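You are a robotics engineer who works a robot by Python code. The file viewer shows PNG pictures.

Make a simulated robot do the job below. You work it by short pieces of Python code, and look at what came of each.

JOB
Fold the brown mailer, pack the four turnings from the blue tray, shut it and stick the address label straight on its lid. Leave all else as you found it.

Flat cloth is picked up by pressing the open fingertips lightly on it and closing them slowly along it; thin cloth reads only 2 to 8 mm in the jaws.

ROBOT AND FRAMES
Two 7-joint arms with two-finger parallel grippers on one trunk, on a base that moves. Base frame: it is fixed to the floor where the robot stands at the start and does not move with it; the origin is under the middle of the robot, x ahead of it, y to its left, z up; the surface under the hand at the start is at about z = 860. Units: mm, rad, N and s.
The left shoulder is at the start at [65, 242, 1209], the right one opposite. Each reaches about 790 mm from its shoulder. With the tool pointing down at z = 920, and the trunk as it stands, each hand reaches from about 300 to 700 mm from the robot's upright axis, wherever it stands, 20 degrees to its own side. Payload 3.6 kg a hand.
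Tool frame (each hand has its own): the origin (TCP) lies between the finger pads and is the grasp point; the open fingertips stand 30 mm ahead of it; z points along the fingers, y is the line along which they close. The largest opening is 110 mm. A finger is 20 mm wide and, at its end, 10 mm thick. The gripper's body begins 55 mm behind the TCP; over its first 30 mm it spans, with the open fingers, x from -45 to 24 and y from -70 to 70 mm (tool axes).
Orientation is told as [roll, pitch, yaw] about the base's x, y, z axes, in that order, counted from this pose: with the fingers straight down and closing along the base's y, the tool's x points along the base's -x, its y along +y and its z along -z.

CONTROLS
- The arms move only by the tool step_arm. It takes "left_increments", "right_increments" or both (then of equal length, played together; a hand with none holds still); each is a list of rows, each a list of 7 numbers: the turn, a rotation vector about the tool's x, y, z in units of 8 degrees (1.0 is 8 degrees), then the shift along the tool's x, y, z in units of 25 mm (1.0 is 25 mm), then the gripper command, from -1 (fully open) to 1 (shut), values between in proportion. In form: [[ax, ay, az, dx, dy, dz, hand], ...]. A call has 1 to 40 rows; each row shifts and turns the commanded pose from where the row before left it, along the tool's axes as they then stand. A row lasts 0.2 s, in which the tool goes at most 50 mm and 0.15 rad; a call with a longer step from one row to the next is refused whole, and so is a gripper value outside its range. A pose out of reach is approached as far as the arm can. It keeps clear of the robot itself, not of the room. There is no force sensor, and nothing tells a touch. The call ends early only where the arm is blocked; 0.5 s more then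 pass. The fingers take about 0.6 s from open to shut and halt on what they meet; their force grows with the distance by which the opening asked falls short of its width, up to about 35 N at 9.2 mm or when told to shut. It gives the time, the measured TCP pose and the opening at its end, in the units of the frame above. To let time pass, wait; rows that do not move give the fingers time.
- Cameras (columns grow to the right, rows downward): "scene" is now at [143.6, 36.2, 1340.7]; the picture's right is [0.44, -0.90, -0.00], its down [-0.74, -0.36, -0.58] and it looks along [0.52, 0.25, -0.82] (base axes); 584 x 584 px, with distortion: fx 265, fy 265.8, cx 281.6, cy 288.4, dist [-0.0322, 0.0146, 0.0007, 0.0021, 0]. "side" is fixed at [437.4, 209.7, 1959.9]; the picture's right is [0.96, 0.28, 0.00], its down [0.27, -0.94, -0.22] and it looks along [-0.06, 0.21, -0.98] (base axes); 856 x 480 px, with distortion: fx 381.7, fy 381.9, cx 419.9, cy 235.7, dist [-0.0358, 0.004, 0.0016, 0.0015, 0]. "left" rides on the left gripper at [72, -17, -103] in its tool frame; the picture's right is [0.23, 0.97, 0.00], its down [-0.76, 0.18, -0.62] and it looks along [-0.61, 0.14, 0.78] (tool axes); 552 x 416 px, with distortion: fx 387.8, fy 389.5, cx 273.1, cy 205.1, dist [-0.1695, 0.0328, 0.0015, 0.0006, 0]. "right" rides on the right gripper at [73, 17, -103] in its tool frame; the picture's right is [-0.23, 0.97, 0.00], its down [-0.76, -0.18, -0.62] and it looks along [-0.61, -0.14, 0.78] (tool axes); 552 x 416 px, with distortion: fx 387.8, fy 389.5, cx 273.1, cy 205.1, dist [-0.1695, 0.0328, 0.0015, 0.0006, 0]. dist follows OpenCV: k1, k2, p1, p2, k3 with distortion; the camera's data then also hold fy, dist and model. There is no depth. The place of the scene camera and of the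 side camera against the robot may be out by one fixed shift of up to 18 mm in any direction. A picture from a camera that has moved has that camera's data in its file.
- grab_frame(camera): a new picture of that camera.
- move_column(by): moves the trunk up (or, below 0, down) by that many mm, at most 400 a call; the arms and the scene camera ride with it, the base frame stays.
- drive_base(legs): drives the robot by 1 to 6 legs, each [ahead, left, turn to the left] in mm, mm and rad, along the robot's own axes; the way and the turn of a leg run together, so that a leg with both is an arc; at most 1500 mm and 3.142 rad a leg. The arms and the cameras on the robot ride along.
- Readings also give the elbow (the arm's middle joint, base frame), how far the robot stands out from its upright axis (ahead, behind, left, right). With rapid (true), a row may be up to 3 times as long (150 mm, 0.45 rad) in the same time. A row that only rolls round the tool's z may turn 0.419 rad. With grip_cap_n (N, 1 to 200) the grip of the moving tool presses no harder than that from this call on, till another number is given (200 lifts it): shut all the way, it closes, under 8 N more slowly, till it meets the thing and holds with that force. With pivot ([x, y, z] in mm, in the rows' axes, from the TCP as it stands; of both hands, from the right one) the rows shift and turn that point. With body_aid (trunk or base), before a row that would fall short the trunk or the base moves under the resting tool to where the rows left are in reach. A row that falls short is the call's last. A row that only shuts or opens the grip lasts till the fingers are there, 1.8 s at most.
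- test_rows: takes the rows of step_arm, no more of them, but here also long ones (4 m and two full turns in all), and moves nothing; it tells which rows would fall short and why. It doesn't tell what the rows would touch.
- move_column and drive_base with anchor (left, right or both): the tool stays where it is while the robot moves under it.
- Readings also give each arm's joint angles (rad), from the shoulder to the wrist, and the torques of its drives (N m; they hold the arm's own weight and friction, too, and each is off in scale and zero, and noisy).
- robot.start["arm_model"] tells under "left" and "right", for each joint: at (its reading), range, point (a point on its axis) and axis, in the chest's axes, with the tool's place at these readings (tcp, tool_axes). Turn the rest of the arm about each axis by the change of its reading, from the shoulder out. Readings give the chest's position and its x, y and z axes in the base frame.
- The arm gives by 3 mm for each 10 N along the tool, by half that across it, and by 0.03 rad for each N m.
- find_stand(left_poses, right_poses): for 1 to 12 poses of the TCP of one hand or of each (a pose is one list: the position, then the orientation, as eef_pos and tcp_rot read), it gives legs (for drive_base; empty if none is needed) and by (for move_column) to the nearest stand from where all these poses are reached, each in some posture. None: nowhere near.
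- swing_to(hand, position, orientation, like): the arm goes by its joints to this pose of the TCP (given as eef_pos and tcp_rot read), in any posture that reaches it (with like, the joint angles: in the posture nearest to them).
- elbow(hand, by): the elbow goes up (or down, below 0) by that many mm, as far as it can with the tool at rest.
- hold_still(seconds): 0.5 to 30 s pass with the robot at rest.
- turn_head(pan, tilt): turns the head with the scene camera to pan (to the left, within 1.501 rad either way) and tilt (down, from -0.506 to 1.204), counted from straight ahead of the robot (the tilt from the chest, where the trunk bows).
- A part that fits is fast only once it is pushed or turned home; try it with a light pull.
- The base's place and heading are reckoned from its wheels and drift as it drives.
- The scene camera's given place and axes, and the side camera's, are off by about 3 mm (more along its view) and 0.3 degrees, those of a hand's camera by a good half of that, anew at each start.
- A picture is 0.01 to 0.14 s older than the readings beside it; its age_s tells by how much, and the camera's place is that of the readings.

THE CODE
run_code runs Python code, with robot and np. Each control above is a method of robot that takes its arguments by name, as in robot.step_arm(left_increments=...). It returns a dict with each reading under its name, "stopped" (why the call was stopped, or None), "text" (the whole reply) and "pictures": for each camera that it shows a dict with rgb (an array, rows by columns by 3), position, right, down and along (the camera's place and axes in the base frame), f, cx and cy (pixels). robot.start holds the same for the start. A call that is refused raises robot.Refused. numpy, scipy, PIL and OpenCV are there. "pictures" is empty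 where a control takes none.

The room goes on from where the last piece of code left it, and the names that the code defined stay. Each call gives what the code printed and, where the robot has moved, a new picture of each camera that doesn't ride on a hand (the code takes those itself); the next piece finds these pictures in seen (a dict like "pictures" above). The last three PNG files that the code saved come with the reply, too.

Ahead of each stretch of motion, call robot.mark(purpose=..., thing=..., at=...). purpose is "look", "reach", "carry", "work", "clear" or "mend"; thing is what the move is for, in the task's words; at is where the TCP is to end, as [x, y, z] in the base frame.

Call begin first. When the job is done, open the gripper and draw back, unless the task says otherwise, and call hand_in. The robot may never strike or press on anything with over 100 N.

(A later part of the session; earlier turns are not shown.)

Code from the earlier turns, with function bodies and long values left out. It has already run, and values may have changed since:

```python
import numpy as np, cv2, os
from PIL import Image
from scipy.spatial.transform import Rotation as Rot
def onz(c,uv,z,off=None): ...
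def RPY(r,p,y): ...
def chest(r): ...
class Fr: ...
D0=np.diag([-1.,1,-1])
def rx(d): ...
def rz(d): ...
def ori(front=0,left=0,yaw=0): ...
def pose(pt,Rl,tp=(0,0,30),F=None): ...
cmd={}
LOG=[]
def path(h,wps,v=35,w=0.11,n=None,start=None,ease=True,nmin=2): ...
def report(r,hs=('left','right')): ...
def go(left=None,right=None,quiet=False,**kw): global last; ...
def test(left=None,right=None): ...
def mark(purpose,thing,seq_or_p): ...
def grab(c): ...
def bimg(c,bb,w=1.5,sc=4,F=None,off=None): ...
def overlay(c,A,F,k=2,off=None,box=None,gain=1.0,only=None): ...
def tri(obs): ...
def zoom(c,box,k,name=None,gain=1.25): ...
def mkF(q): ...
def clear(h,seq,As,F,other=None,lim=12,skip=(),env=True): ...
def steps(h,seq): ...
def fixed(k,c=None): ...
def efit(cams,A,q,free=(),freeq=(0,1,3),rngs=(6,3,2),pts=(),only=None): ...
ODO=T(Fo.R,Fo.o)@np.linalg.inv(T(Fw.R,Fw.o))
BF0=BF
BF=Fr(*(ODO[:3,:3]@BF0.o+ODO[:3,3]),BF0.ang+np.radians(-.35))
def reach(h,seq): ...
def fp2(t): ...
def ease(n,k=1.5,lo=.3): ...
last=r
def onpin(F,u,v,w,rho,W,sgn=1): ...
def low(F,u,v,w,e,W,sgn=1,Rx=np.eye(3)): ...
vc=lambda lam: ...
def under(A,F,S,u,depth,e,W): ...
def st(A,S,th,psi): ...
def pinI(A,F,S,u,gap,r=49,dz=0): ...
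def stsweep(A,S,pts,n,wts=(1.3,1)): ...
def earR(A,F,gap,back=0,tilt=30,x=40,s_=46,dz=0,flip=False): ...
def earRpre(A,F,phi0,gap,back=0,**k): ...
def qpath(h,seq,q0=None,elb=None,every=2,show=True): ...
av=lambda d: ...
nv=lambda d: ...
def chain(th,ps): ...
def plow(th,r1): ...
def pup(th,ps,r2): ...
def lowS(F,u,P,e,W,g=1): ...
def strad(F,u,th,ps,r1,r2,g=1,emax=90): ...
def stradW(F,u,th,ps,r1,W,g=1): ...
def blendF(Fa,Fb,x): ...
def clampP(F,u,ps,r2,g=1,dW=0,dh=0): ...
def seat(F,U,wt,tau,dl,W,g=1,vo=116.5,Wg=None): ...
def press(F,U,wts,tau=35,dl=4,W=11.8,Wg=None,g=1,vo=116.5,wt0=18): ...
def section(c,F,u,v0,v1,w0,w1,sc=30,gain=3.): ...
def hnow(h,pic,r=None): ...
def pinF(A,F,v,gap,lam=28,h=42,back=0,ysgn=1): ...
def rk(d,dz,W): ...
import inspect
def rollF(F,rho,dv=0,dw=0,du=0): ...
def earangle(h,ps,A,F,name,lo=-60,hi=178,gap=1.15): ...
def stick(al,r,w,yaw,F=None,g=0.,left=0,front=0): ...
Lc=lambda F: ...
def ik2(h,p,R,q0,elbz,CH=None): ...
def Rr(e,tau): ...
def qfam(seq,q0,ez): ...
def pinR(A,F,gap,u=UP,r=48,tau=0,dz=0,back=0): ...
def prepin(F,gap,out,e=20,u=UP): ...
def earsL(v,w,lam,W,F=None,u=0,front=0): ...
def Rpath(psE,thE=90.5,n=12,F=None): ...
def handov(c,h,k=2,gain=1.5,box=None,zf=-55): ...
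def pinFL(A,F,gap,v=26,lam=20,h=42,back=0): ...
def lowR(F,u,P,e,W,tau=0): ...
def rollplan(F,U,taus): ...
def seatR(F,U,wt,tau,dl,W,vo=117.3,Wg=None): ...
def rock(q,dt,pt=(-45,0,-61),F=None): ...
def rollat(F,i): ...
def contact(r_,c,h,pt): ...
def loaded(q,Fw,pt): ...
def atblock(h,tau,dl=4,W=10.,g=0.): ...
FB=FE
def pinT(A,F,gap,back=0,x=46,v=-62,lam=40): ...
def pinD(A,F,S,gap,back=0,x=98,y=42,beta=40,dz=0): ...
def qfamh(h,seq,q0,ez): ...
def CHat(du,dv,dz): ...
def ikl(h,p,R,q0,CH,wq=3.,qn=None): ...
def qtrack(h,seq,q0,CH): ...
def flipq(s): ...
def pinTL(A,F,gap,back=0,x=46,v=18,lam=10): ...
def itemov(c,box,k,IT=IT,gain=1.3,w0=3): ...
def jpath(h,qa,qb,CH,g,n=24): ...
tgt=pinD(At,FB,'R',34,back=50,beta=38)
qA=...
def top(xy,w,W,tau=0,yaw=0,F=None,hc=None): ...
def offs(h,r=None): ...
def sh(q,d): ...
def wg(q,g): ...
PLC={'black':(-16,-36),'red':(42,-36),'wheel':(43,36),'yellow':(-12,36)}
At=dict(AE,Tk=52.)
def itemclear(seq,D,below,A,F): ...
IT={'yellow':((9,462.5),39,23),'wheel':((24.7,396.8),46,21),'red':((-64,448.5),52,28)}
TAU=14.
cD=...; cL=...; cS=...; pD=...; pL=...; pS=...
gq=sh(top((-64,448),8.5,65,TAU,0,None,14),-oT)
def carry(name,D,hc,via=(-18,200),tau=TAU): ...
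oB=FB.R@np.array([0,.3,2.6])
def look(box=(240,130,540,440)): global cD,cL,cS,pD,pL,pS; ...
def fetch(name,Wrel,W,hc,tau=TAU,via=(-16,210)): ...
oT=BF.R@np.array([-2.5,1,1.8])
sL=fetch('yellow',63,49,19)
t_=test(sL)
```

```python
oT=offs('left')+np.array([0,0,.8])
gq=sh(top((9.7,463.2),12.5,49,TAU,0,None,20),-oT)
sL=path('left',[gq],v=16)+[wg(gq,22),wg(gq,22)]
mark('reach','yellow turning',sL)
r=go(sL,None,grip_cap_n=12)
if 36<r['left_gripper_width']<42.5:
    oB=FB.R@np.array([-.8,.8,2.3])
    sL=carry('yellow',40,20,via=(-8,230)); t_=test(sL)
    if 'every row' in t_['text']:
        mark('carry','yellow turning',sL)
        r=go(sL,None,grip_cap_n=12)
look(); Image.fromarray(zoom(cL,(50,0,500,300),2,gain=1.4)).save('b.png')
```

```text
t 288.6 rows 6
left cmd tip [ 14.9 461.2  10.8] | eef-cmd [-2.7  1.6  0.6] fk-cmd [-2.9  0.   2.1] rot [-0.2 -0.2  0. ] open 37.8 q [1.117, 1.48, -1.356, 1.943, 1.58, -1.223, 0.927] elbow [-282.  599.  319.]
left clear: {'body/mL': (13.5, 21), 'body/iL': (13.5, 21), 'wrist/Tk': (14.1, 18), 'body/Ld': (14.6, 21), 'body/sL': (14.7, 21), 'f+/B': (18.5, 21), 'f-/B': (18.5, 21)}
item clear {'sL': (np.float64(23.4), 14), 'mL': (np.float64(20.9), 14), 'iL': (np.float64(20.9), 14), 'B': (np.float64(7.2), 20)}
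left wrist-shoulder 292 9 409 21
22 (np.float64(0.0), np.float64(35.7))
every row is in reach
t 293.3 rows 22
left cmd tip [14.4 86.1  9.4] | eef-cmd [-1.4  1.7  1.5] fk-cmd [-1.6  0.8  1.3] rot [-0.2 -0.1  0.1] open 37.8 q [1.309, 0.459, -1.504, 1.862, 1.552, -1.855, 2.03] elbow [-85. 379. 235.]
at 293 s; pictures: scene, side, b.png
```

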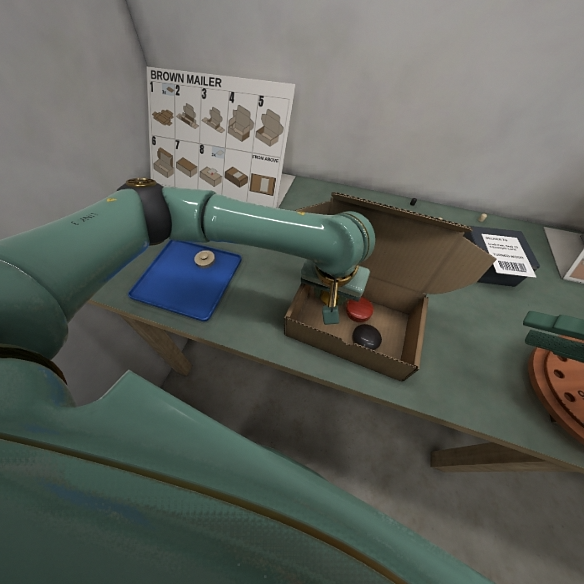

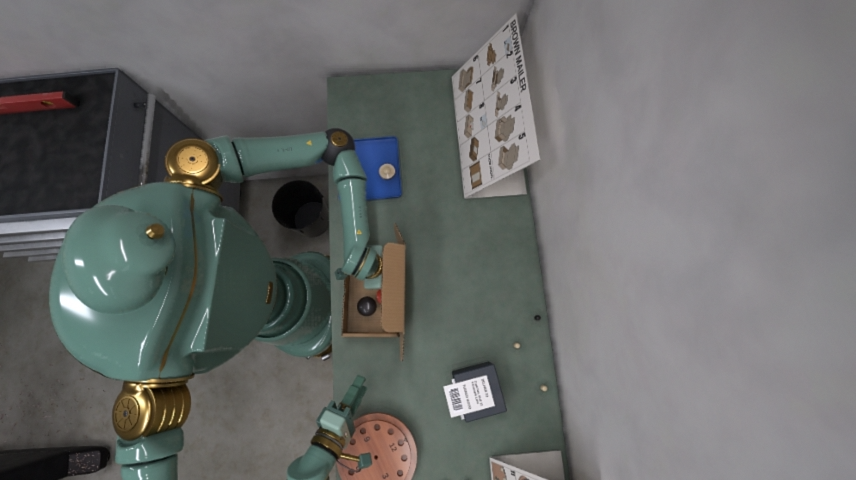

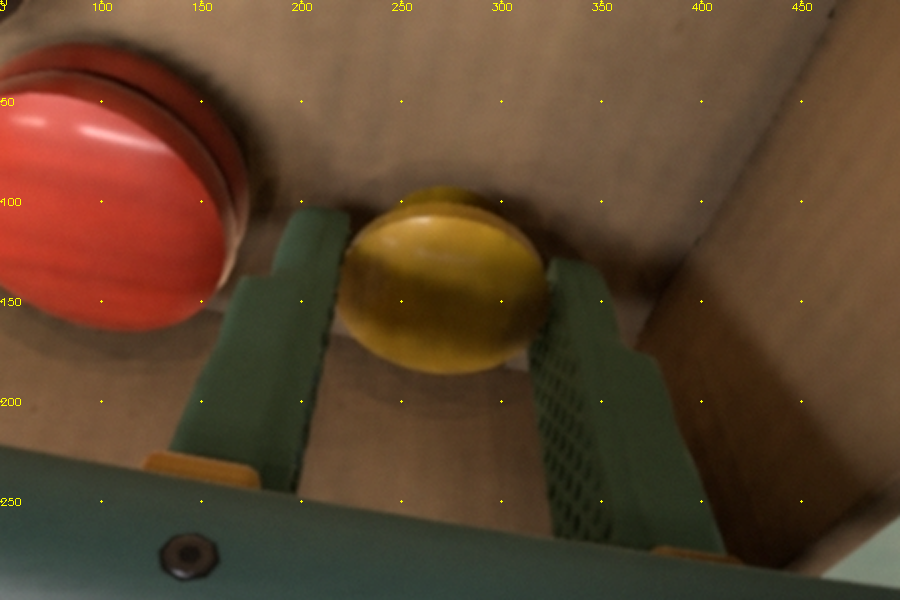

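```python
IT.pop('yellow'); oT=BF.R@np.array([-2.7,1.2,1.3])
sL=fetch('wheel',47,57,9,tau=0,via=(-22,210)); t_=test(sL)
if 'every row' in t_['text']:
    mark('reach','wheel turning in the blue tray',sL)
    r=go(sL,None,grip_cap_n=12); look()
    Image.fromarray(itemov(cL,(0,0,552,416),2,{'wheel':(IT['wheel'][0],46,13)},gain=1.2)).save('b.png')
```

```text
left clear: {'f+/mL': (12.6, 0), 'f+/iL': (12.6, 0), 'body/mL': (13.5, 0), 'body/iL': (13.5, 0), 'body/Ld': (14.6, 0), 'body/sL': (14.7, 1), 'f+/eBL': (15.6, 1), 'wrist/Tk': (15.7, 3), 'f+/B': (18.5, 1), 'f-/B': (18.5, 1), 'f+/sL': (18.6, 1)}
left wrist-shoulder 323 8 415 16
17 (np.float64(0.069), np.float64(34.8))
every row is in reach
t 297.4 rows 17
left cmd tip [ 27.4 395.6  48.7] | eef-cmd [-2.2  2.5  0.7] fk-cmd [-2.9  2.7  2. ] rot [-0.  -0.2  0.5] open 56.9 q [1.304, 1.225, -1.326, 1.834, 1.965, -1.784, 1.206] elbow [-210.  566.  296.]
at 297 s; pictures: scene, side, b.png
```

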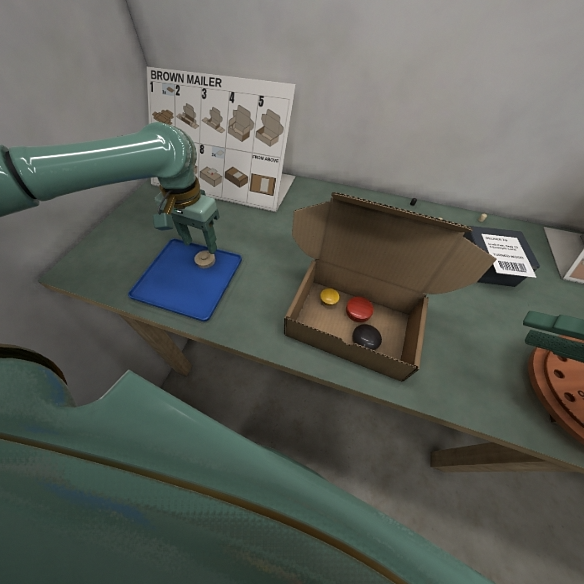

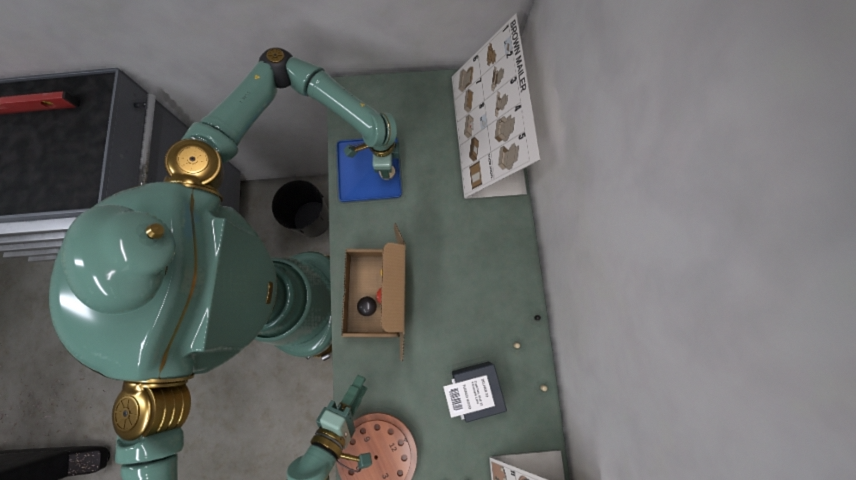

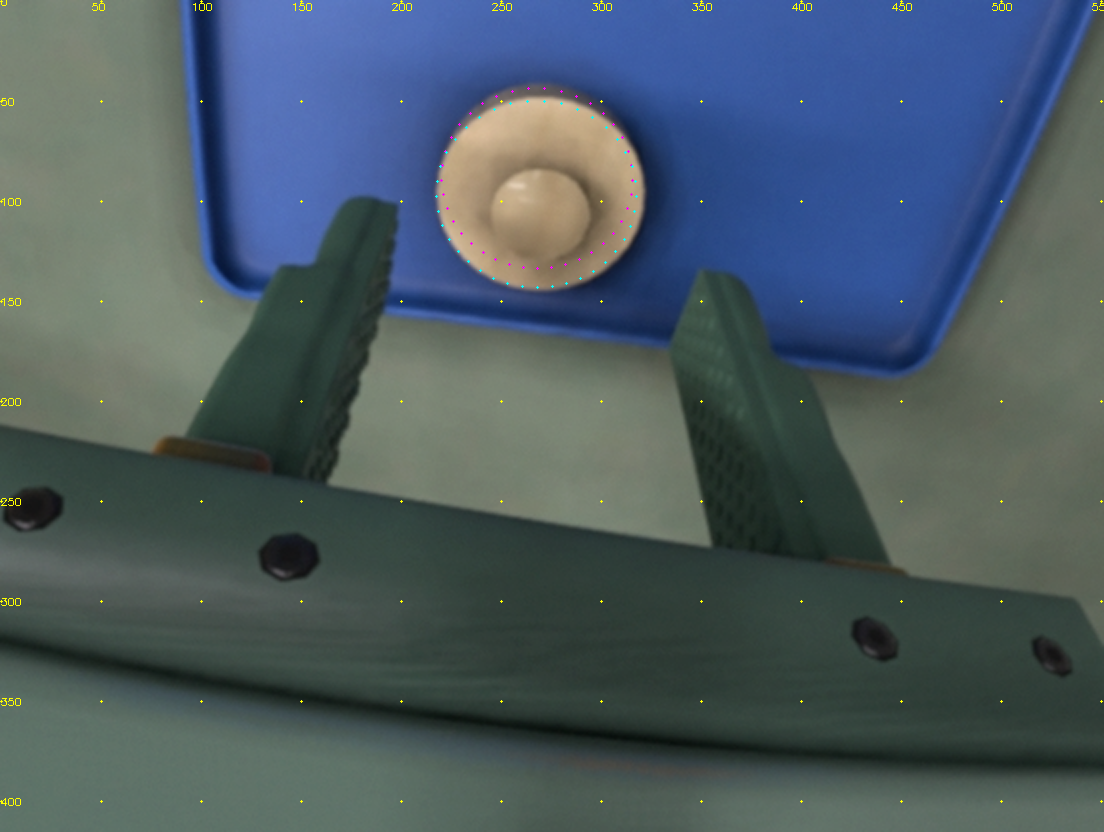

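```python
oT=BF.R@np.array([-2.6,1.8,1.5])
gq=sh(top((24.4,397.4),5.6,57,0,0,None,9),-oT)
sL=path('left',[gq],v=16)+[wg(gq,30),wg(gq,30)]
mark('reach','wheel turning',sL)
r=go(sL,None,grip_cap_n=12)
if 44<r['left_gripper_width']<50.5:
    oB=FB.R@np.array([-1.2,1.,1.7]); PLC['wheel']=(-16,38)
    g=cmd['left'][2]; tipw=BF.l(cmd['left'][0]+offs('left')+30*cmd['left'][1][:,2])[2]
    pl=sh(top(PLC['wheel'],tipw-.2,g,0,0,FB),-oB)
    wps=[sh(cmd['left'],BF.R@[-5,-4,45.]),top((-8,240),112,g,0,0,FB),top((-22,92),112,g,0,0,FB),top((-18,38),70,g,0,0,FB),sh(pl,np.array([0,0,12.]))]
    sL=path('left',wps,v=32)+[sh(pl,np.array([0,0,5.])),sh(pl,np.array([0,0,1.5])),pl]
    clear('left',sL,At,FB,('right',cmd['right']),lim=20,skip=('items','tray','table','base')); itemclear(sL,48,tipw-2.5,At,FB); t_=test(sL)
    if 'every row' in t_['text']:
        mark('carry','wheel turning',sL)
        r=go(sL,None,grip_cap_n=12)
look(); Image.fromarray(zoom(cL,(50,0,500,300),2,gain=1.4)).save('b.png')
```

```text
t 300.1 rows 7
left cmd tip [ 27.  395.6   4.1] | eef-cmd [-1.1  1.8  0.7] fk-cmd [-2.4  1.6  1.4] rot [-0.  -0.2  0.5] open 46.9 q [1.208, 1.19, -1.34, 1.785, 1.847, -1.662, 1.147] elbow [-208.  558.  284.]
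left clear: {'wrist/Tk': (16.1, 17)}
item clear {}
every row is in reach
t 304.6 rows 21
left cmd tip [-46.6  69.4   3. ] | eef-cmd [-0.5  1.5  1.8] fk-cmd [-0.7  0.4  1.4] rot [-0.  -0.2  0.5] open 46.9 q [1.335, 0.396, -1.546, 1.834, 1.817, -1.874, 2.087] elbow [-79. 358. 241.]
at 305 s; pictures: scene, side, b.png
```

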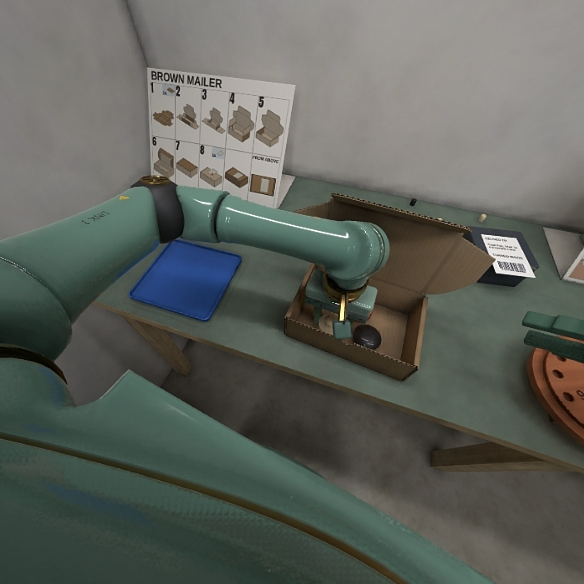

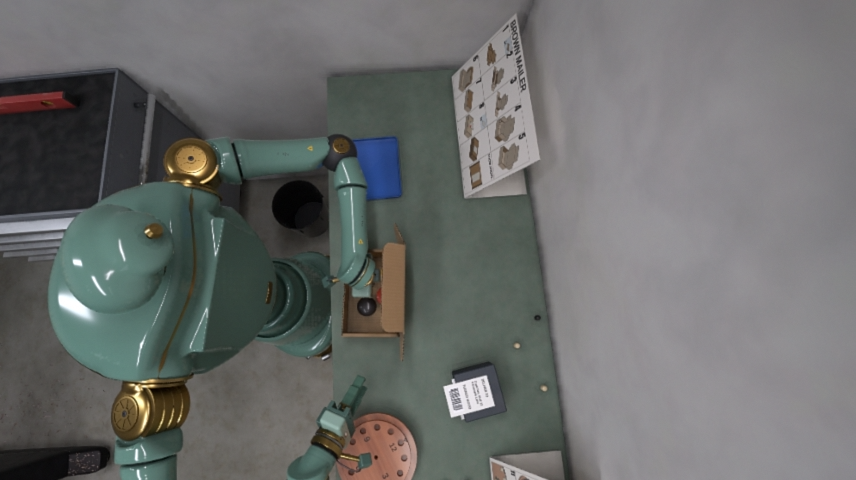

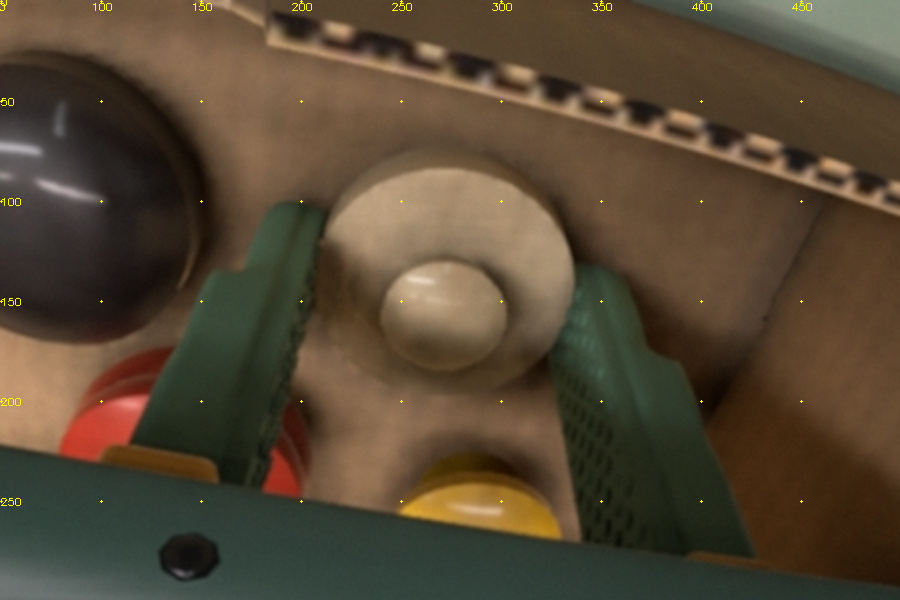

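```python
IT={}
q0=cmd['left']; rel=[wg(q0,55),wg(q0,55)]
sL=rel+path('left',[wg(sh(q0,np.array([0,0,62.])),55),(*pose((-8,120,150),ori(left=10,yaw=-20),F=FB),45.),(*pose((20,215,205),rx(-22)@ori(yaw=-55),F=FB),36.)],v=34,w=.125,start=rel[-1])
clear('left',sL,At,FB,('right',cmd['right']),lim=25,skip=('table','base')); reach('left',sL); print(len(sL),steps('left',sL))
t_=test(sL)
At=dict(At,Tk=52.)
Ad=[dict(At,dL=max(21,f),dR=f,Ld=l,B=b) for f,l,b in ((0,-1,84.4),(25,-1,84.4),(50,0,85),(75,5,86),(94,14,88),(94,30,89),(94,42,89),(94,52,89))]
for beta,x_,y_ in ((42,98,42),(44,100,44),(46,96,44)):
    sRr=[pinD(a,FB,'R',0,x=x_,y=y_,beta=beta) for a in Ad]; print(beta); clear('right',sRr,Ad,FB,lim=20,skip=('dR',))
    for du,dv in ((-70,30),(-90,30),(-90,10)):
        CH=CHat(du,dv,0); o=[]
        for h,S_ in (('right','R'),('left','L')):
            sq=[pinD(Ad[0],FB,S_,0,back=40,x=x_,y=y_,beta=beta)]+[pinD(a,FB,S_,0,x=x_,y=y_,beta=beta) for a in Ad]+[pinD(Ad[-1],FB,S_,0,back=35,x=x_,y=y_,beta=beta)]
            Q=qtrack(h,sq,[1.5,.6,-1.3,1.,2.2,-1.6,-.3],CH); o.append((h,'err',Q[:,7].max().round(1),'q4',Q[:,3].min().round(2),Q[:,3].max().round(2),'q5',Q[:,4].max().round(1),'q6',Q[:,5].min().round(1),Q[:,5].max().round(1),'q7',Q[:,6].max().round(1)))
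        print('  ',du,dv,*[' '.join(map(str,x)) for x in o])
```

```text
left clear: {'wrist/Tk': (16.0, 4), 'body/Tk': (16.3, 7)}
left wrist-shoulder 364 10 414 0
16 (np.float64(0.107), np.float64(33.7))
every row is in reach
42
right clear: {'body/Tk': (13.2, 7), 'f-/F': (14.7, 7), 'f+/F': (15.5, 7), 'f-/sR': (16.0, 7), 'f-/mR': (16.0, 7), 'f-/iR': (16.1, 7), 'f-/eFR': (17.2, 7), 'f+/mR': (19.6, 7), 'f+/iR': (19.6, 7)}
   -70 30 right err 0.0 q4 0.88 2.32 q5 2.5 q6 -2.3 -1.6 q7 2.1 left err 0.0 q4 1.56 2.28 q5 2.2 q6 -2.4 -1.5 q7 2.4
   -90 30 right err 0.0 q4 0.64 2.26 q5 2.4 q6 -2.2 -1.6 q7 2.1 left err 0.0 q4 1.45 2.23 q5 2.2 q6 -2.3 -1.5 q7 2.2
   -90 10 right err 0.0 q4 0.71 2.23 q5 2.4 q6 -2.2 -1.6 q7 2.1 left err 0.0 q4 1.46 2.28 q5 2.2 q6 -2.3 -1.5 q7 2.1
44
right clear: {'f-/F': (12.9, 7), 'f+/F': (13.6, 7), 'f-/sR': (14.4, 7), 'f-/mR': (14.5, 7), 'f-/iR': (14.6, 7), 'f-/eFR': (15.4, 7), 'body/Tk': (18.1, 4), 'f+/mR': (18.4, 7), 'f+/iR': (18.4, 7)}
   -70 30 right err 0.0 q4 0.86 2.32 q5 2.5 q6 -2.2 -1.6 q7 2.1 left err 0.0 q4 1.58 2.28 q5 2.2 q6 -2.4 -1.5 q7 2.0
   -90 30 right err 0.0 q4 0.63 2.26 q5 2.4 q6 -2.3 -1.5 q7 2.1 left err 0.0 q4 1.47 2.23 q5 2.2 q6 -2.3 -1.5 q7 2.1
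   -90 10 right err 0.0 q4 0.7 2.23 q5 2.4 q6 -2.2 -1.6 q7 2.1 left err 0.0 q4 1.47 2.28 q5 2.2 q6 -2.3 -1.5 q7 2.1
46
right clear: {'f-/F': (8.6, 7), 'f+/F': (9.2, 7), 'f-/sR': (9.9, 7), 'f-/mR': (10.2, 7), 'f-/iR': (10.3, 7), 'f-/eFR': (11.0, 7), 'f+/mR': (15.2, 7), 'f+/iR': (15.2, 7), 'f+/eFR': (18.1, 7), 'cam/table': (18.3, 7), 'body/Tk': (19.5, 7), 'f+/sR': (19.8, 7)}
   -70 30 right err 0.0 q4 0.86 2.3 q5 2.5 q6 -2.2 -1.5 q7 2.1 left err 0.0 q4 1.59 2.26 q5 2.2 q6 -2.3 -1.4 q7 2.1
   -90 30 right err 0.0 q4 0.63 2.24 q5 2.4 q6 -2.2 -1.5 q7 2.1 left err 0.0 q4 1.48 2.21 q5 2.2 q6 -2.3 -1.5 q7 2.1
   -90 10 right err 0.0 q4 0.7 2.21 q5 2.4 q6 -2.2 -1.5 q7 2.1 left err 0.0 q4 1.48 2.26 q5 2.2 q6 -2.3 -1.5 q7 2.1
at 305 s; pictures: scene, side
```

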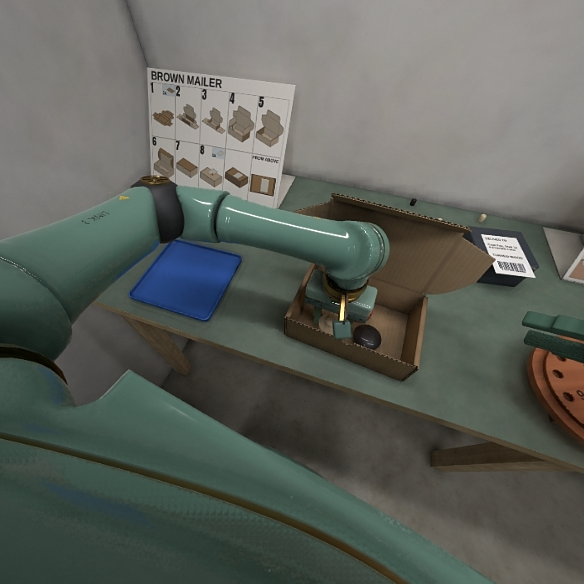

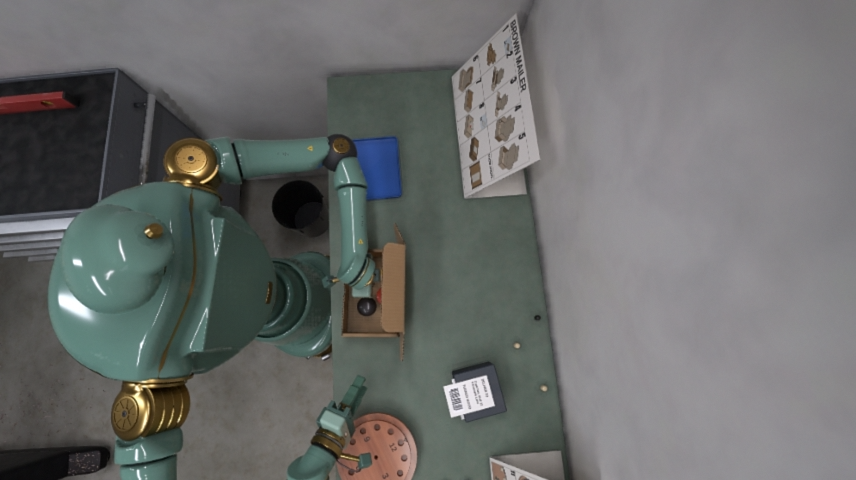

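```python
mark('clear','wheel turning',sL)
r=go(sL,None,grip_cap_n=12); look(); cS_old,cD_old=cS,cD; FB_old=FB; ODO_old=ODO.copy()
Image.fromarray(overlay(cS,At,FB,3,box=(240,130,540,440),gain=1.25)).save('a.png')
A_,F_=efit([cS],At,FB.q,free=['B','Tk','dL'],freeq=(0,1,3),rngs=(3,2)); Fs_old=F_
A_,F_=efit([cD],At,FB.q,free=[],freeq=(0,1,3),rngs=(3,2)); Fd_old=F_
print(BF.ang,last['robot x, y, heading'],ODO.round(3))
```

```text
t 308.8 rows 16
left cmd tip [  1.5 244.3 204.7] | eef-cmd [-3.4  1.6  0.2] fk-cmd [-2.3  1.8  1.4] rot [-0.   0.   0.3] open 36.0 q [1.332, 1.04, -0.892, 1.979, 2.45, -2.037, 0.696] elbow [-167.  535.  298.]
{'B': 81.2, 'Tk': 56.6, 'dL': 22.6} frame [-43.1  30.8  -0.3  -4.6   0.    0. ] n [158] med 0.36
{} frame [-34.   28.   -0.3  -4.7   0.    0. ] n [270] med 0.49
0.34295719801688573 [-124.3, 132.0, 0.224] [[ 1.    0.01  0.   -2.26]
 [-0.01  1.    0.   -1.64]
 [ 0.    0.    1.   -0.  ]
 [ 0.    0.    0.    1.  ]]
at 309 s; pictures: scene, side, a.png
```

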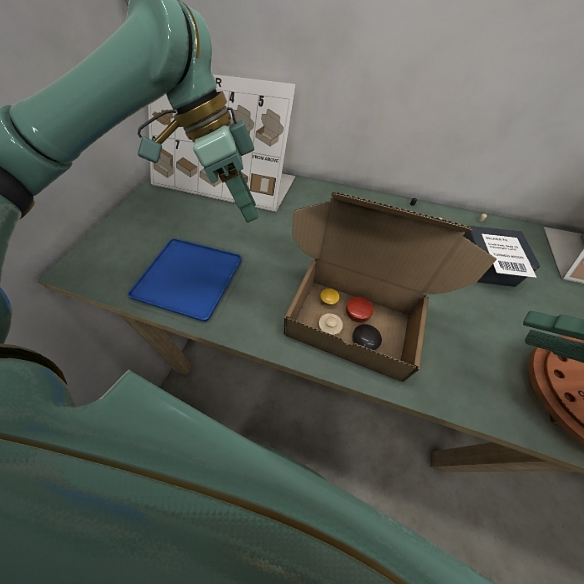

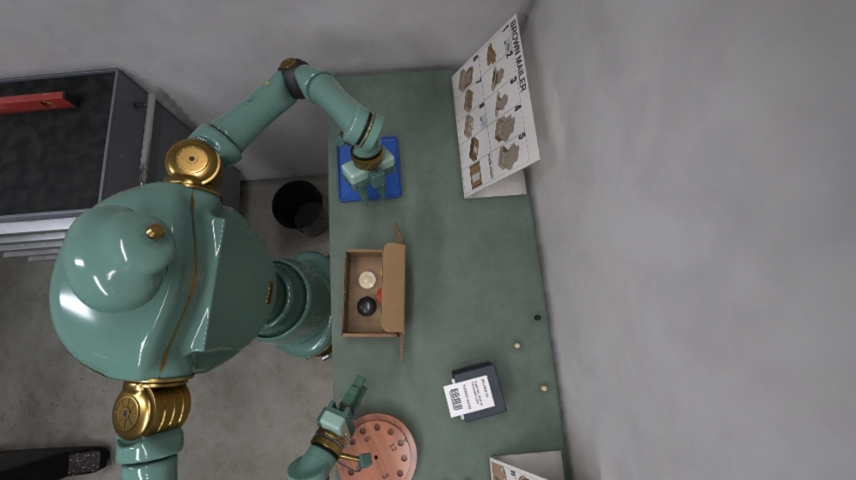

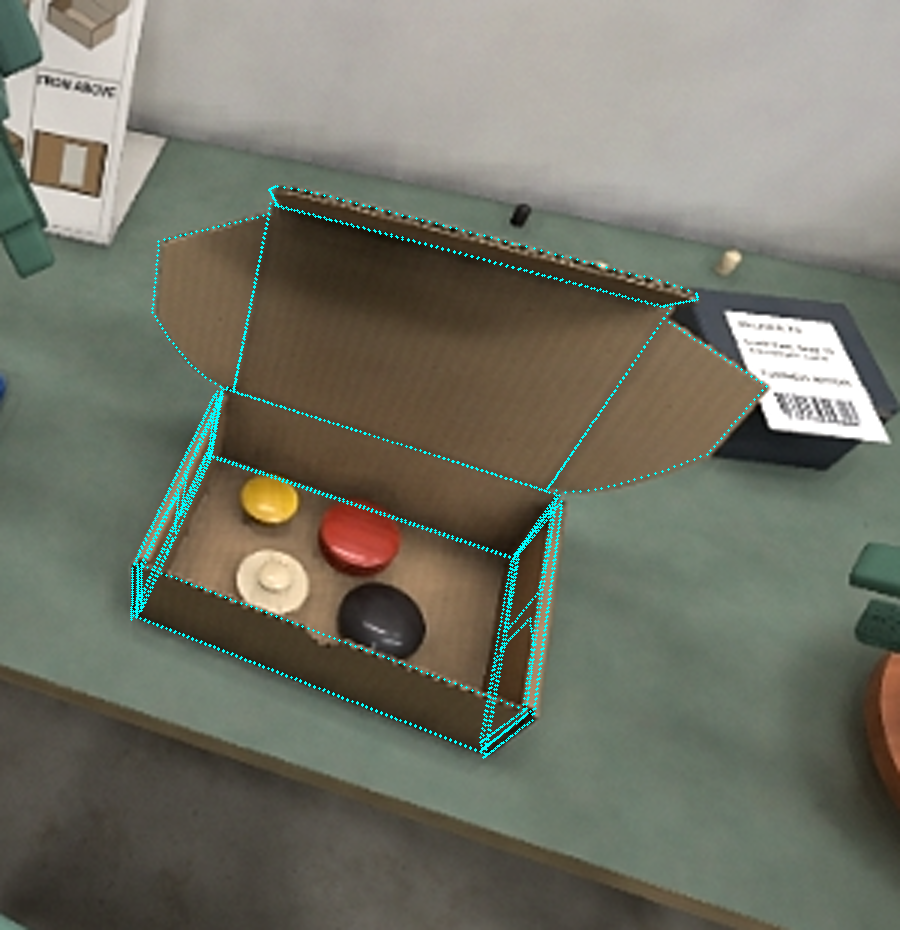

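```python
r0=last; hd=last['robot x, y, heading'][2]; dvec=np.array([-85*np.cos(hd),-85*np.sin(hd),0])
robot.mark(purpose='reach',thing='dust flaps of the lid',at=[float(x) for x in (cmd['left'][0]+dvec).round(1)])
r=robot.drive_base(legs=[[-85,0,0]]); last=r; print(r['stopped'],r['robot x, y, heading'],r['time_s'],r['chest position'])
x0,y0,h0=r0['robot x, y, heading']; x1,y1,h1=r['robot x, y, heading']; Rd=rz(np.degrees(h1-h0))
for h in cmd: cmd[h]=[Rd@(cmd[h][0]-[x0,y0,0])+[x1,y1,0],Rd@cmd[h][1],cmd[h][2]]
CH0=chest(r); report(r); look()
def regist(c_old,c_new,patches,sc=2):
    o=[]
    for (u,v,w,hs) in patches:
        a=cv2.cvtColor(bimg(c_old,(u-hs,u+hs,v-hs,v+hs),w,sc),cv2.COLOR_RGB2GRAY).astype(np.float32); m=12
        b=cv2.cvtColor(bimg(c_new,(u-hs-m,u+hs+m,v-hs-m,v+hs+m),w,sc),cv2.COLOR_RGB2GRAY).astype(np.float32)
        M=cv2.matchTemplate(b,a,cv2.TM_CCOEFF_NORMED); i,j=np.unravel_index(M.argmax(),M.shape)
        sub=lambda l,c,r:.5*(l-r)/(l-2*c+r)
        di=sub(*M[i-1:i+2,j]) if 0<i<M.shape[0]-1 else 0; dj=sub(*M[i,j-1:j+2]) if 0<j<M.shape[1]-1 else 0
        o.append((u,v,m-(i+di)/sc,m-(j+dj)/sc,M.max()))
    return np.array(o)
O=regist(cS_old,cS,[(-110,480,12,40),(-115,330,12,35),(35,330,12,35),(35,485,12,35),(-2,24,20,32),(-45,70,12,28),(170,-265,74,45),(-130,200,0,45),(-130,-200,0,45)]); print(O.round(2))
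Image.fromarray(overlay(cS,At,FB,3,box=(240,100,540,410),gain=1.25)).save('a.png')
```

```text
None [-209.2, 111.9, 0.222] 310.2 [-164.6, 124.3, 1209.7]
left cmd tip [-84.9 253.  204.7] | eef-cmd [-2.5  1.6  1.3] fk-cmd [-2.7  3.   2.1] rot [-0.1 -0.1  0.4] open 36.0 q [1.332, 1.04, -0.892, 1.979, 2.45, -2.037, 0.698] elbow [-253.  540.  299.]
right cmd tip [-138.  -174.2  164.7] | eef-cmd [ 0.7 -0.5 -1.2] fk-cmd [-0.2  1.   0.4] rot [-0.2 -0.  -0.1] open 33.5 q [1.981, 1.407, -2.096, 2.196, -1.136, 0.557, 0.333] elbow [-469. -481.  352.]
[[-110.    480.     -2.8    -0.72    0.84]
 [-115.    330.     -3.24   -0.19    0.86]
 [  35.    330.     -1.95    0.08    0.91]
 [  35.    485.     -2.3    -0.55    0.96]
 [  -2.     24.     -2.6    -0.04    0.94]
 [ -45.     70.      1.4    -0.45    0.67]
 [ 170.   -265.     -2.53   -0.      0.95]
 [-130.    200.     -2.06   -1.83    0.97]
 [-130.   -200.     -1.63   12.      0.88]]
at 310 s; pictures: scene, side, a.png
```

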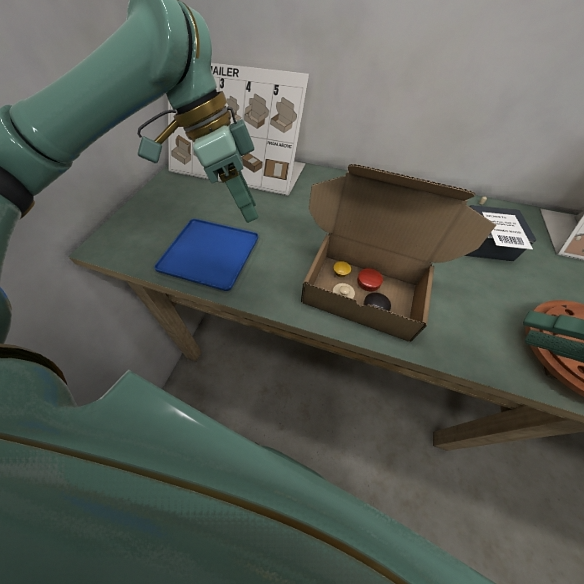

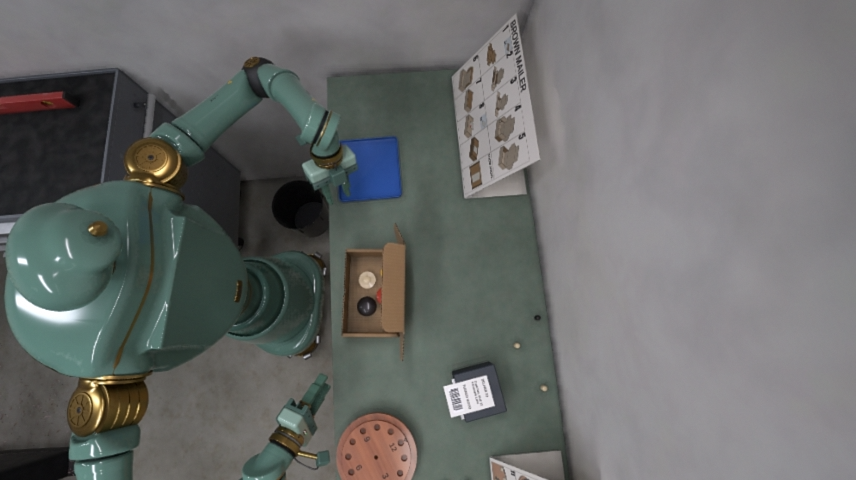

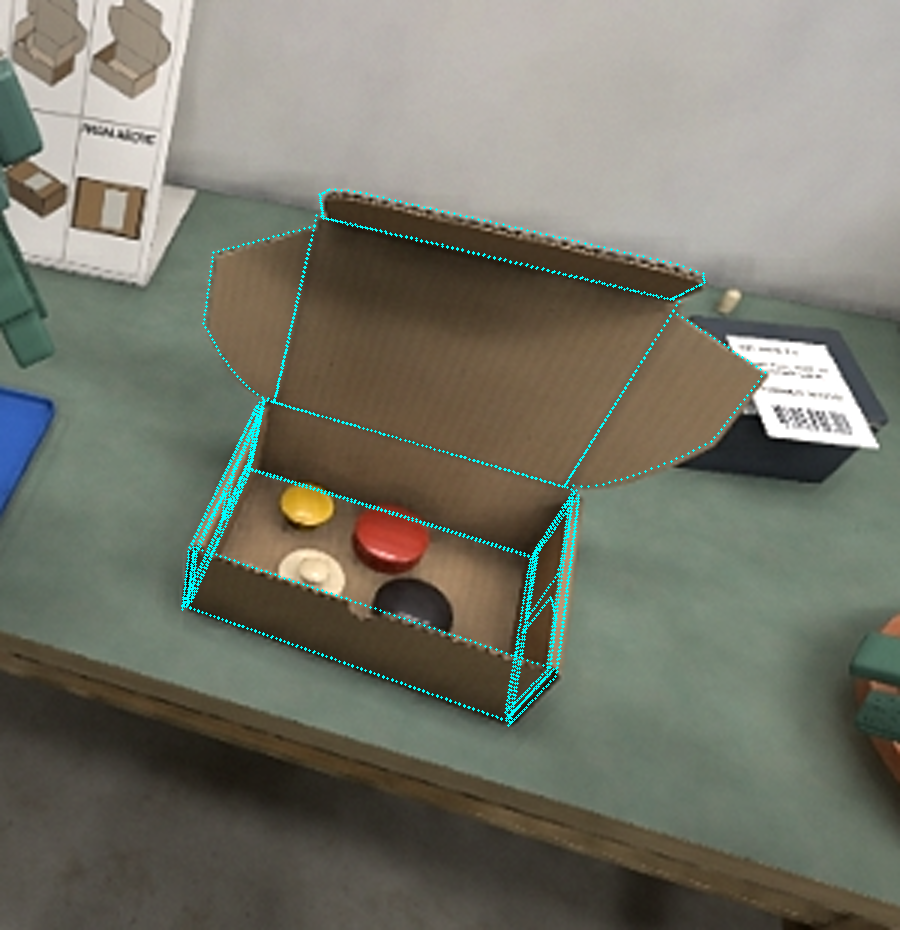

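```python
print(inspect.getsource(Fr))
dW=BF.R@np.array([-2.4,-.3,0]); BF0=BF; BF=Fr(*BF0.w((-2.4,-.3,0)),BF0.ang); ODO=ODO.copy(); ODO[:3,3]+=dW
FB=mkF(FB.q); cD=fixed('side',pD)
Image.fromarray(overlay(cS,At,FB,4,box=(290,150,510,350),gain=1.25)).save('a.png')
PD=dict(x=99,y=43,beta=43)
qA=np.array(last['right_joint angles'])
def tiplen(J): 
    T_=np.array([FB.l(a+30*b[:,2]) for a,b,c in J]); return np.linalg.norm(np.diff(T_,axis=0),axis=1).sum().round(0),T_[::4].round(0).tolist()
tgt=pinD(At,FB,'R',34,back=42,**PD)
cands={'pre':tgt,'same':tuple(cmd['right'])}
for t in (.25,.45,.65):
    q=path('right',[tgt],n=20,ease=False)[int(t*20)-1]; cands[t]=q
for k,q in cands.items():
    for q0 in ([1.5,.6,-1.3,1.,2.2,-1.6,-.4],[1.9,1.3,-2.,2.1,1.8,-.7,-2.]):
        qB,e,el=ikl('right',q[0],q[1],np.array(q0),CH0); J=jpath('right',qA,qB,CH0,34.)
        print(k,qB.round(2),round(e,1),el.round(0),*tiplen(J),'rest',np.linalg.norm(q[0]-tgt[0]).round(0))
        clear('right',J,At,FB,lim=40)
```

```text
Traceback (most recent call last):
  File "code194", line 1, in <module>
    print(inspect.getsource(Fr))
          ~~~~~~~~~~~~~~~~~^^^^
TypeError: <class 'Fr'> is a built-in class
at 310 s; pictures: none, as the robot has not moved
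```

```python
print(vars(BF).keys())
dW=BF.R@np.array([-2.4,-.3,0]); BF0=BF; BF=Fr(*BF0.w((-2.4,-.3,0)),BF0.ang); ODO=ODO.copy(); ODO[:3,3]+=dW
FB=mkF(FB.q); cD=fixed('side',pD); print(BF0.l(FB.w((0,0,0))),BF.l(FB.w((0,0,0))))
Image.fromarray(overlay(cS,At,FB,4,box=(290,150,510,350),gain=1.25)).save('a.png')
PD=dict(x=99,y=43,beta=43)
qA=np.array(last['right_joint angles'])
def tiplen(J): 
    T_=np.array([FB.l(a+30*b[:,2]) for a,b,c in J]); return np.linalg.norm(np.diff(T_,axis=0),axis=1).sum().round(0),T_[::4].round(0).tolist()
tgt=pinD(At,FB,'R',34,back=42,**PD)
cands={'pre':tgt,'same':tuple(cmd['right'])}
for t in (.25,.45,.65):
    q=path('right',[tgt],n=20,ease=False)[int(t*20)-1]; cands[t]=q
for k,q in cands.items():
    for q0 in ([1.5,.6,-1.3,1.,2.2,-1.6,-.4],[1.9,1.3,-2.,2.1,1.8,-.7,-2.]):
        qB,e,el=ikl('right',q[0],q[1],np.array(q0),CH0); J=jpath('right',qA,qB,CH0,34.)
        print(k,qB.round(2),round(e,1),el.round(0),*tiplen(J),'rest',np.linalg.norm(q[0]-tgt[0]).round(0))
        clear('right',J,At,FB,lim=40)
```

```text
dict_keys(['o', 'ang', 'R'])
[-37.    31.14  -0.3 ] [-34.6   31.44  -0.3 ]
pre [ 1.47  0.38 -0.79  0.77  2.44 -2.18 -0.42] 0.0 [-228. -303.  298.] 785.0 [[-86.0, -211.0, 165.0], [65.0, -231.0, 289.0], [177.0, -306.0, 373.0], [228.0, -374.0, 355.0], [217.0, -355.0, 265.0], [154.0, -255.0, 201.0]] rest 0.0
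right clear: {'f+/dR': (24.3, 23), 'f-/dR': (24.3, 23)}
pre [ 1.54  0.43 -1.04  0.77  2.57 -2.05 -0.51] 0.0 [-231. -313.  314.] 747.0 [[-86.0, -211.0, 165.0], [61.0, -234.0, 273.0], [174.0, -311.0, 340.0], [224.0, -377.0, 317.0], [210.0, -357.0, 236.0], [150.0, -257.0, 188.0]] rest 0.0
right clear: {'f+/dR': (24.3, 23), 'f-/dR': (24.3, 23)}
same [ 0.31  0.69  0.09  2.19  2.03 -1.72 -1.86] 0.0 [-461. -379.  117.] 485.0 [[-86.0, -211.0, 165.0], [-32.0, -151.0, 263.0], [20.0, -142.0, 322.0], [54.0, -166.0, 312.0], [44.0, -187.0, 251.0], [-18.0, -198.0, 190.0]] rest 202.0
right clear: {}
same [ 1.53  1.43 -1.61  2.19  2.22 -0.64 -2.44] 0.0 [-473. -482.  332.] 293.0 [[-86.0, -211.0, 165.0], [-63.0, -194.0, 219.0], [-28.0, -210.0, 247.0], [-3.0, -237.0, 236.0], [-8.0, -251.0, 200.0], [-44.0, -237.0, 167.0]] rest 202.0
right clear: {}
0.25 [ 1.01  1.14 -0.84  2.    2.1  -1.17 -1.64] 0.0 [-414. -459.  266.] 398.0 [[-86.0, -211.0, 165.0], [-33.0, -191.0, 239.0], [23.0, -210.0, 278.0], [60.0, -242.0, 267.0], [59.0, -254.0, 220.0], [15.0, -233.0, 177.0]] rest 152.0
right clear: {}
0.25 [ 1.68  1.23 -1.65  2.    2.24 -0.85 -1.85] 0.0 [-412. -469.  341.] 343.0 [[-86.0, -211.0, 165.0], [-44.0, -196.0, 226.0], [6.0, -216.0, 258.0], [40.0, -246.0, 247.0], [41.0, -258.0, 208.0], [5.0, -237.0, 174.0]] rest 152.0
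right clear: {}
0.45 [ 1.15  0.96 -0.86  1.79  2.18 -1.46 -1.24] 0.0 [-360. -433.  258.] 471.0 [[-86.0, -211.0, 165.0], [-12.0, -195.0, 249.0], [59.0, -222.0, 295.0], [104.0, -260.0, 282.0], [103.0, -268.0, 227.0], [54.0, -234.0, 180.0]] rest 111.0
right clear: {}
0.45 [ 1.69  1.06 -1.59  1.79  2.35 -1.08 -1.49] 0.0 [-363. -449.  344.] 407.0 [[-86.0, -211.0, 165.0], [-25.0, -201.0, 232.0], [40.0, -229.0, 265.0], [83.0, -265.0, 251.0], [84.0, -274.0, 206.0], [44.0, -241.0, 173.0]] rest 111.0
right clear: {}
0.65 [ 1.27  0.78 -0.89  1.51  2.29 -1.7  -0.91] 0.0 [-310. -399.  264.] 554.0 [[-86.0, -211.0, 165.0], [11.0, -204.0, 258.0], [97.0, -243.0, 311.0], [148.0, -288.0, 295.0], [145.0, -290.0, 231.0], [91.0, -238.0, 183.0]] rest 71.0
right clear: {'f-/dR': (33.7, 22)}
0.65 [ 1.63  0.88 -1.46  1.51  2.47 -1.36 -1.14] 0.0 [-316. -418.  334.] 498.0 [[-86.0, -211.0, 165.0], [-1.0, -210.0, 240.0], [82.0, -250.0, 275.0], [130.0, -295.0, 256.0], [129.0, -298.0, 204.0], [83.0, -247.0, 171.0]] rest 71.0
right clear: {'f-/dR': (37.4, 22)}
at 310 s; pictures: a.png
```

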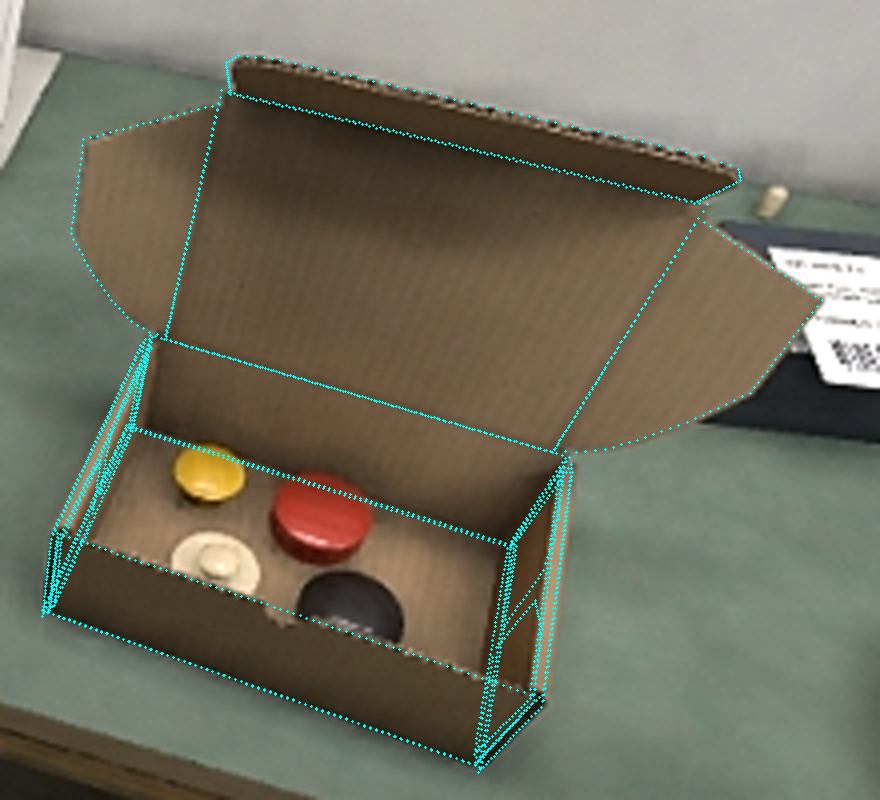

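```python
def torpy(R): return Rot.from_matrix(R@D0.T).as_euler('xyz')
q=cands[.25]; rp=torpy(q[1]); assert np.abs(RPY(*rp)-q[1]).max()<1e-6
mark('reach','right dust flap of the lid',[q])
r=robot.swing_to(hand='right',position=[float(x) for x in q[0]],orientation=[float(x) for x in rp],like=[1.68,1.23,-1.65,2.0,2.24,-.85,-1.85]); last=r
cmd['right']=[q[0],q[1],cmd['right'][2]]; print(r['stopped'],r['time_s']); report(r); LOG.append((r,{h:list(cmd[h]) for h in cmd}))
preR=pinD(At,FB,'R',34,back=42,**PD); preL=pinD(At,FB,'L',34,back=42,**PD)
sR=path('right',[sh(pinD(At,FB,'R',34,back=58,**PD),-14*FB.R[:,0]),preR],v=28,w=.12); sL=path('left',[pinD(At,FB,'L',34,back=60,**PD),preL],v=28,w=.12,n=len(sR))
clear('right',sR,At,FB,lim=25); clear('left',sL,At,FB,lim=25); print(len(sR),steps('right',sR),steps('left',sL))
def flapseq(A0,phi=94,n1=15,n2=11,Ld1=12,Ld2=52,B1=87.,B2=89.):
    t=ease(n1+n2); k=n1/(n1+n2); o=[]
    for x in t:
        f=np.interp(x,[0,k*.8,k*1.02,1],[0,.84,1,1]); l=np.interp(x,[0,k*.6,k,1],[A0['Ld'],A0['Ld']+1,Ld1,Ld2]); b=np.interp(x,[0,k*.6,k,1],[A0['B'],A0['B'],B1,B2])
        o.append(dict(A0,dL=A0['dL']+(phi-A0['dL'])*f,dR=A0['dR']+(phi-A0['dR'])*f,Ld=float(l),B=float(b)))
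    return o
As=flapseq(At); fR=[pinD(a,FB,'R',0,**PD) for a in As]; fL=[pinD(a,FB,'L',0,**PD) for a in As]
print(steps('right',sR+fR[:1])); t_=test(sL+[pinD(At,FB,'L',0,**PD)]+fL,sR+[pinD(At,FB,'R',0,**PD)]+fR)
```

```text
None 314.2
left cmd tip [-82.5 253.3 204.7] | eef-cmd [-1.5  1.9  0.8] fk-cmd [-2.1  1.8  0.8] rot [-0.   0.   0.4] open 36.0 q [1.326, 1.038, -0.89, 1.979, 2.447, -2.035, 0.693] elbow [-251.  540.  299.]
right cmd tip [ -88.8 -169.6  171.9] | eef-cmd [ 0.6 -0.2 -1.6] fk-cmd [ 0.4 -0.9  0.6] rot [0.2 0.  0. ] open 33.5 q [1.597, 1.234, -1.553, 2.005, 2.218, -0.881, -1.826] elbow [-414. -470.  335.]
right clear: {'f+/dR': (24.3, 13), 'f-/dR': (24.3, 13)}
left clear: {'f+/dL': (24.3, 13), 'f-/dL': (24.3, 13)}
14 (np.float64(0.107), np.float64(14.7)) (np.float64(0.038), np.float64(16.4))
(np.float64(0.107), np.float64(42.4))
every row is in reach
at 314 s; pictures: scene, side
```

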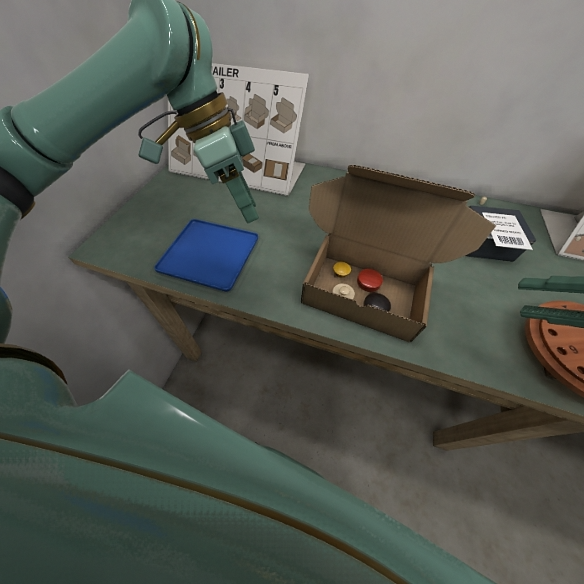

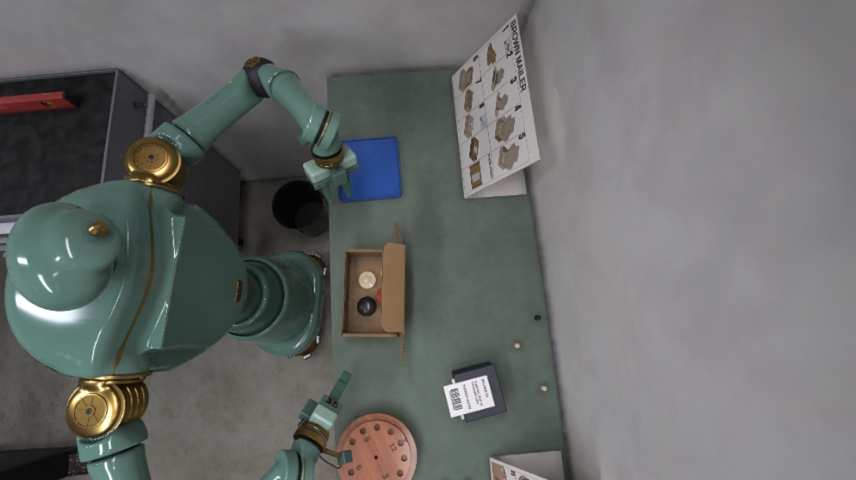

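```python
mark('reach','dust flaps of the lid',sL)
r=go(sL,sR,grip_cap_n=26); look(); pR=grab('right'); cR=hnow('right',pR)
Image.fromarray(np.hstack([overlay(cL,At,FB,2,gain=1.3,box=(60,0,500,300)),overlay(cR,At,FB,2,gain=1.3,box=(60,0,500,300))])).save('b.png')
```

```text
t 318.1 rows 14
left cmd tip [ 47.6 197.6 203.7] | eef-cmd [-4.   2.6  0.4] fk-cmd [-4.5  3.3  0.9] rot [0.1 0.1 0.5] open 34.8 q [1.183, 0.733, -0.661, 1.543, 2.166, -1.824, 0.091] elbow [-204.  476.  244.]
right cmd tip [  46.9 -151.8  200.7] | eef-cmd [-0.3  0.5  0.1] fk-cmd [-1.8  0.9  0.7] rot [ 0.  -0.2  0.1] open 33.5 q [1.663, 0.485, -1.4, 0.791, 2.787, -1.874, -0.653] elbow [-234. -325.  340.]
at 318 s; pictures: scene, side, b.png
```

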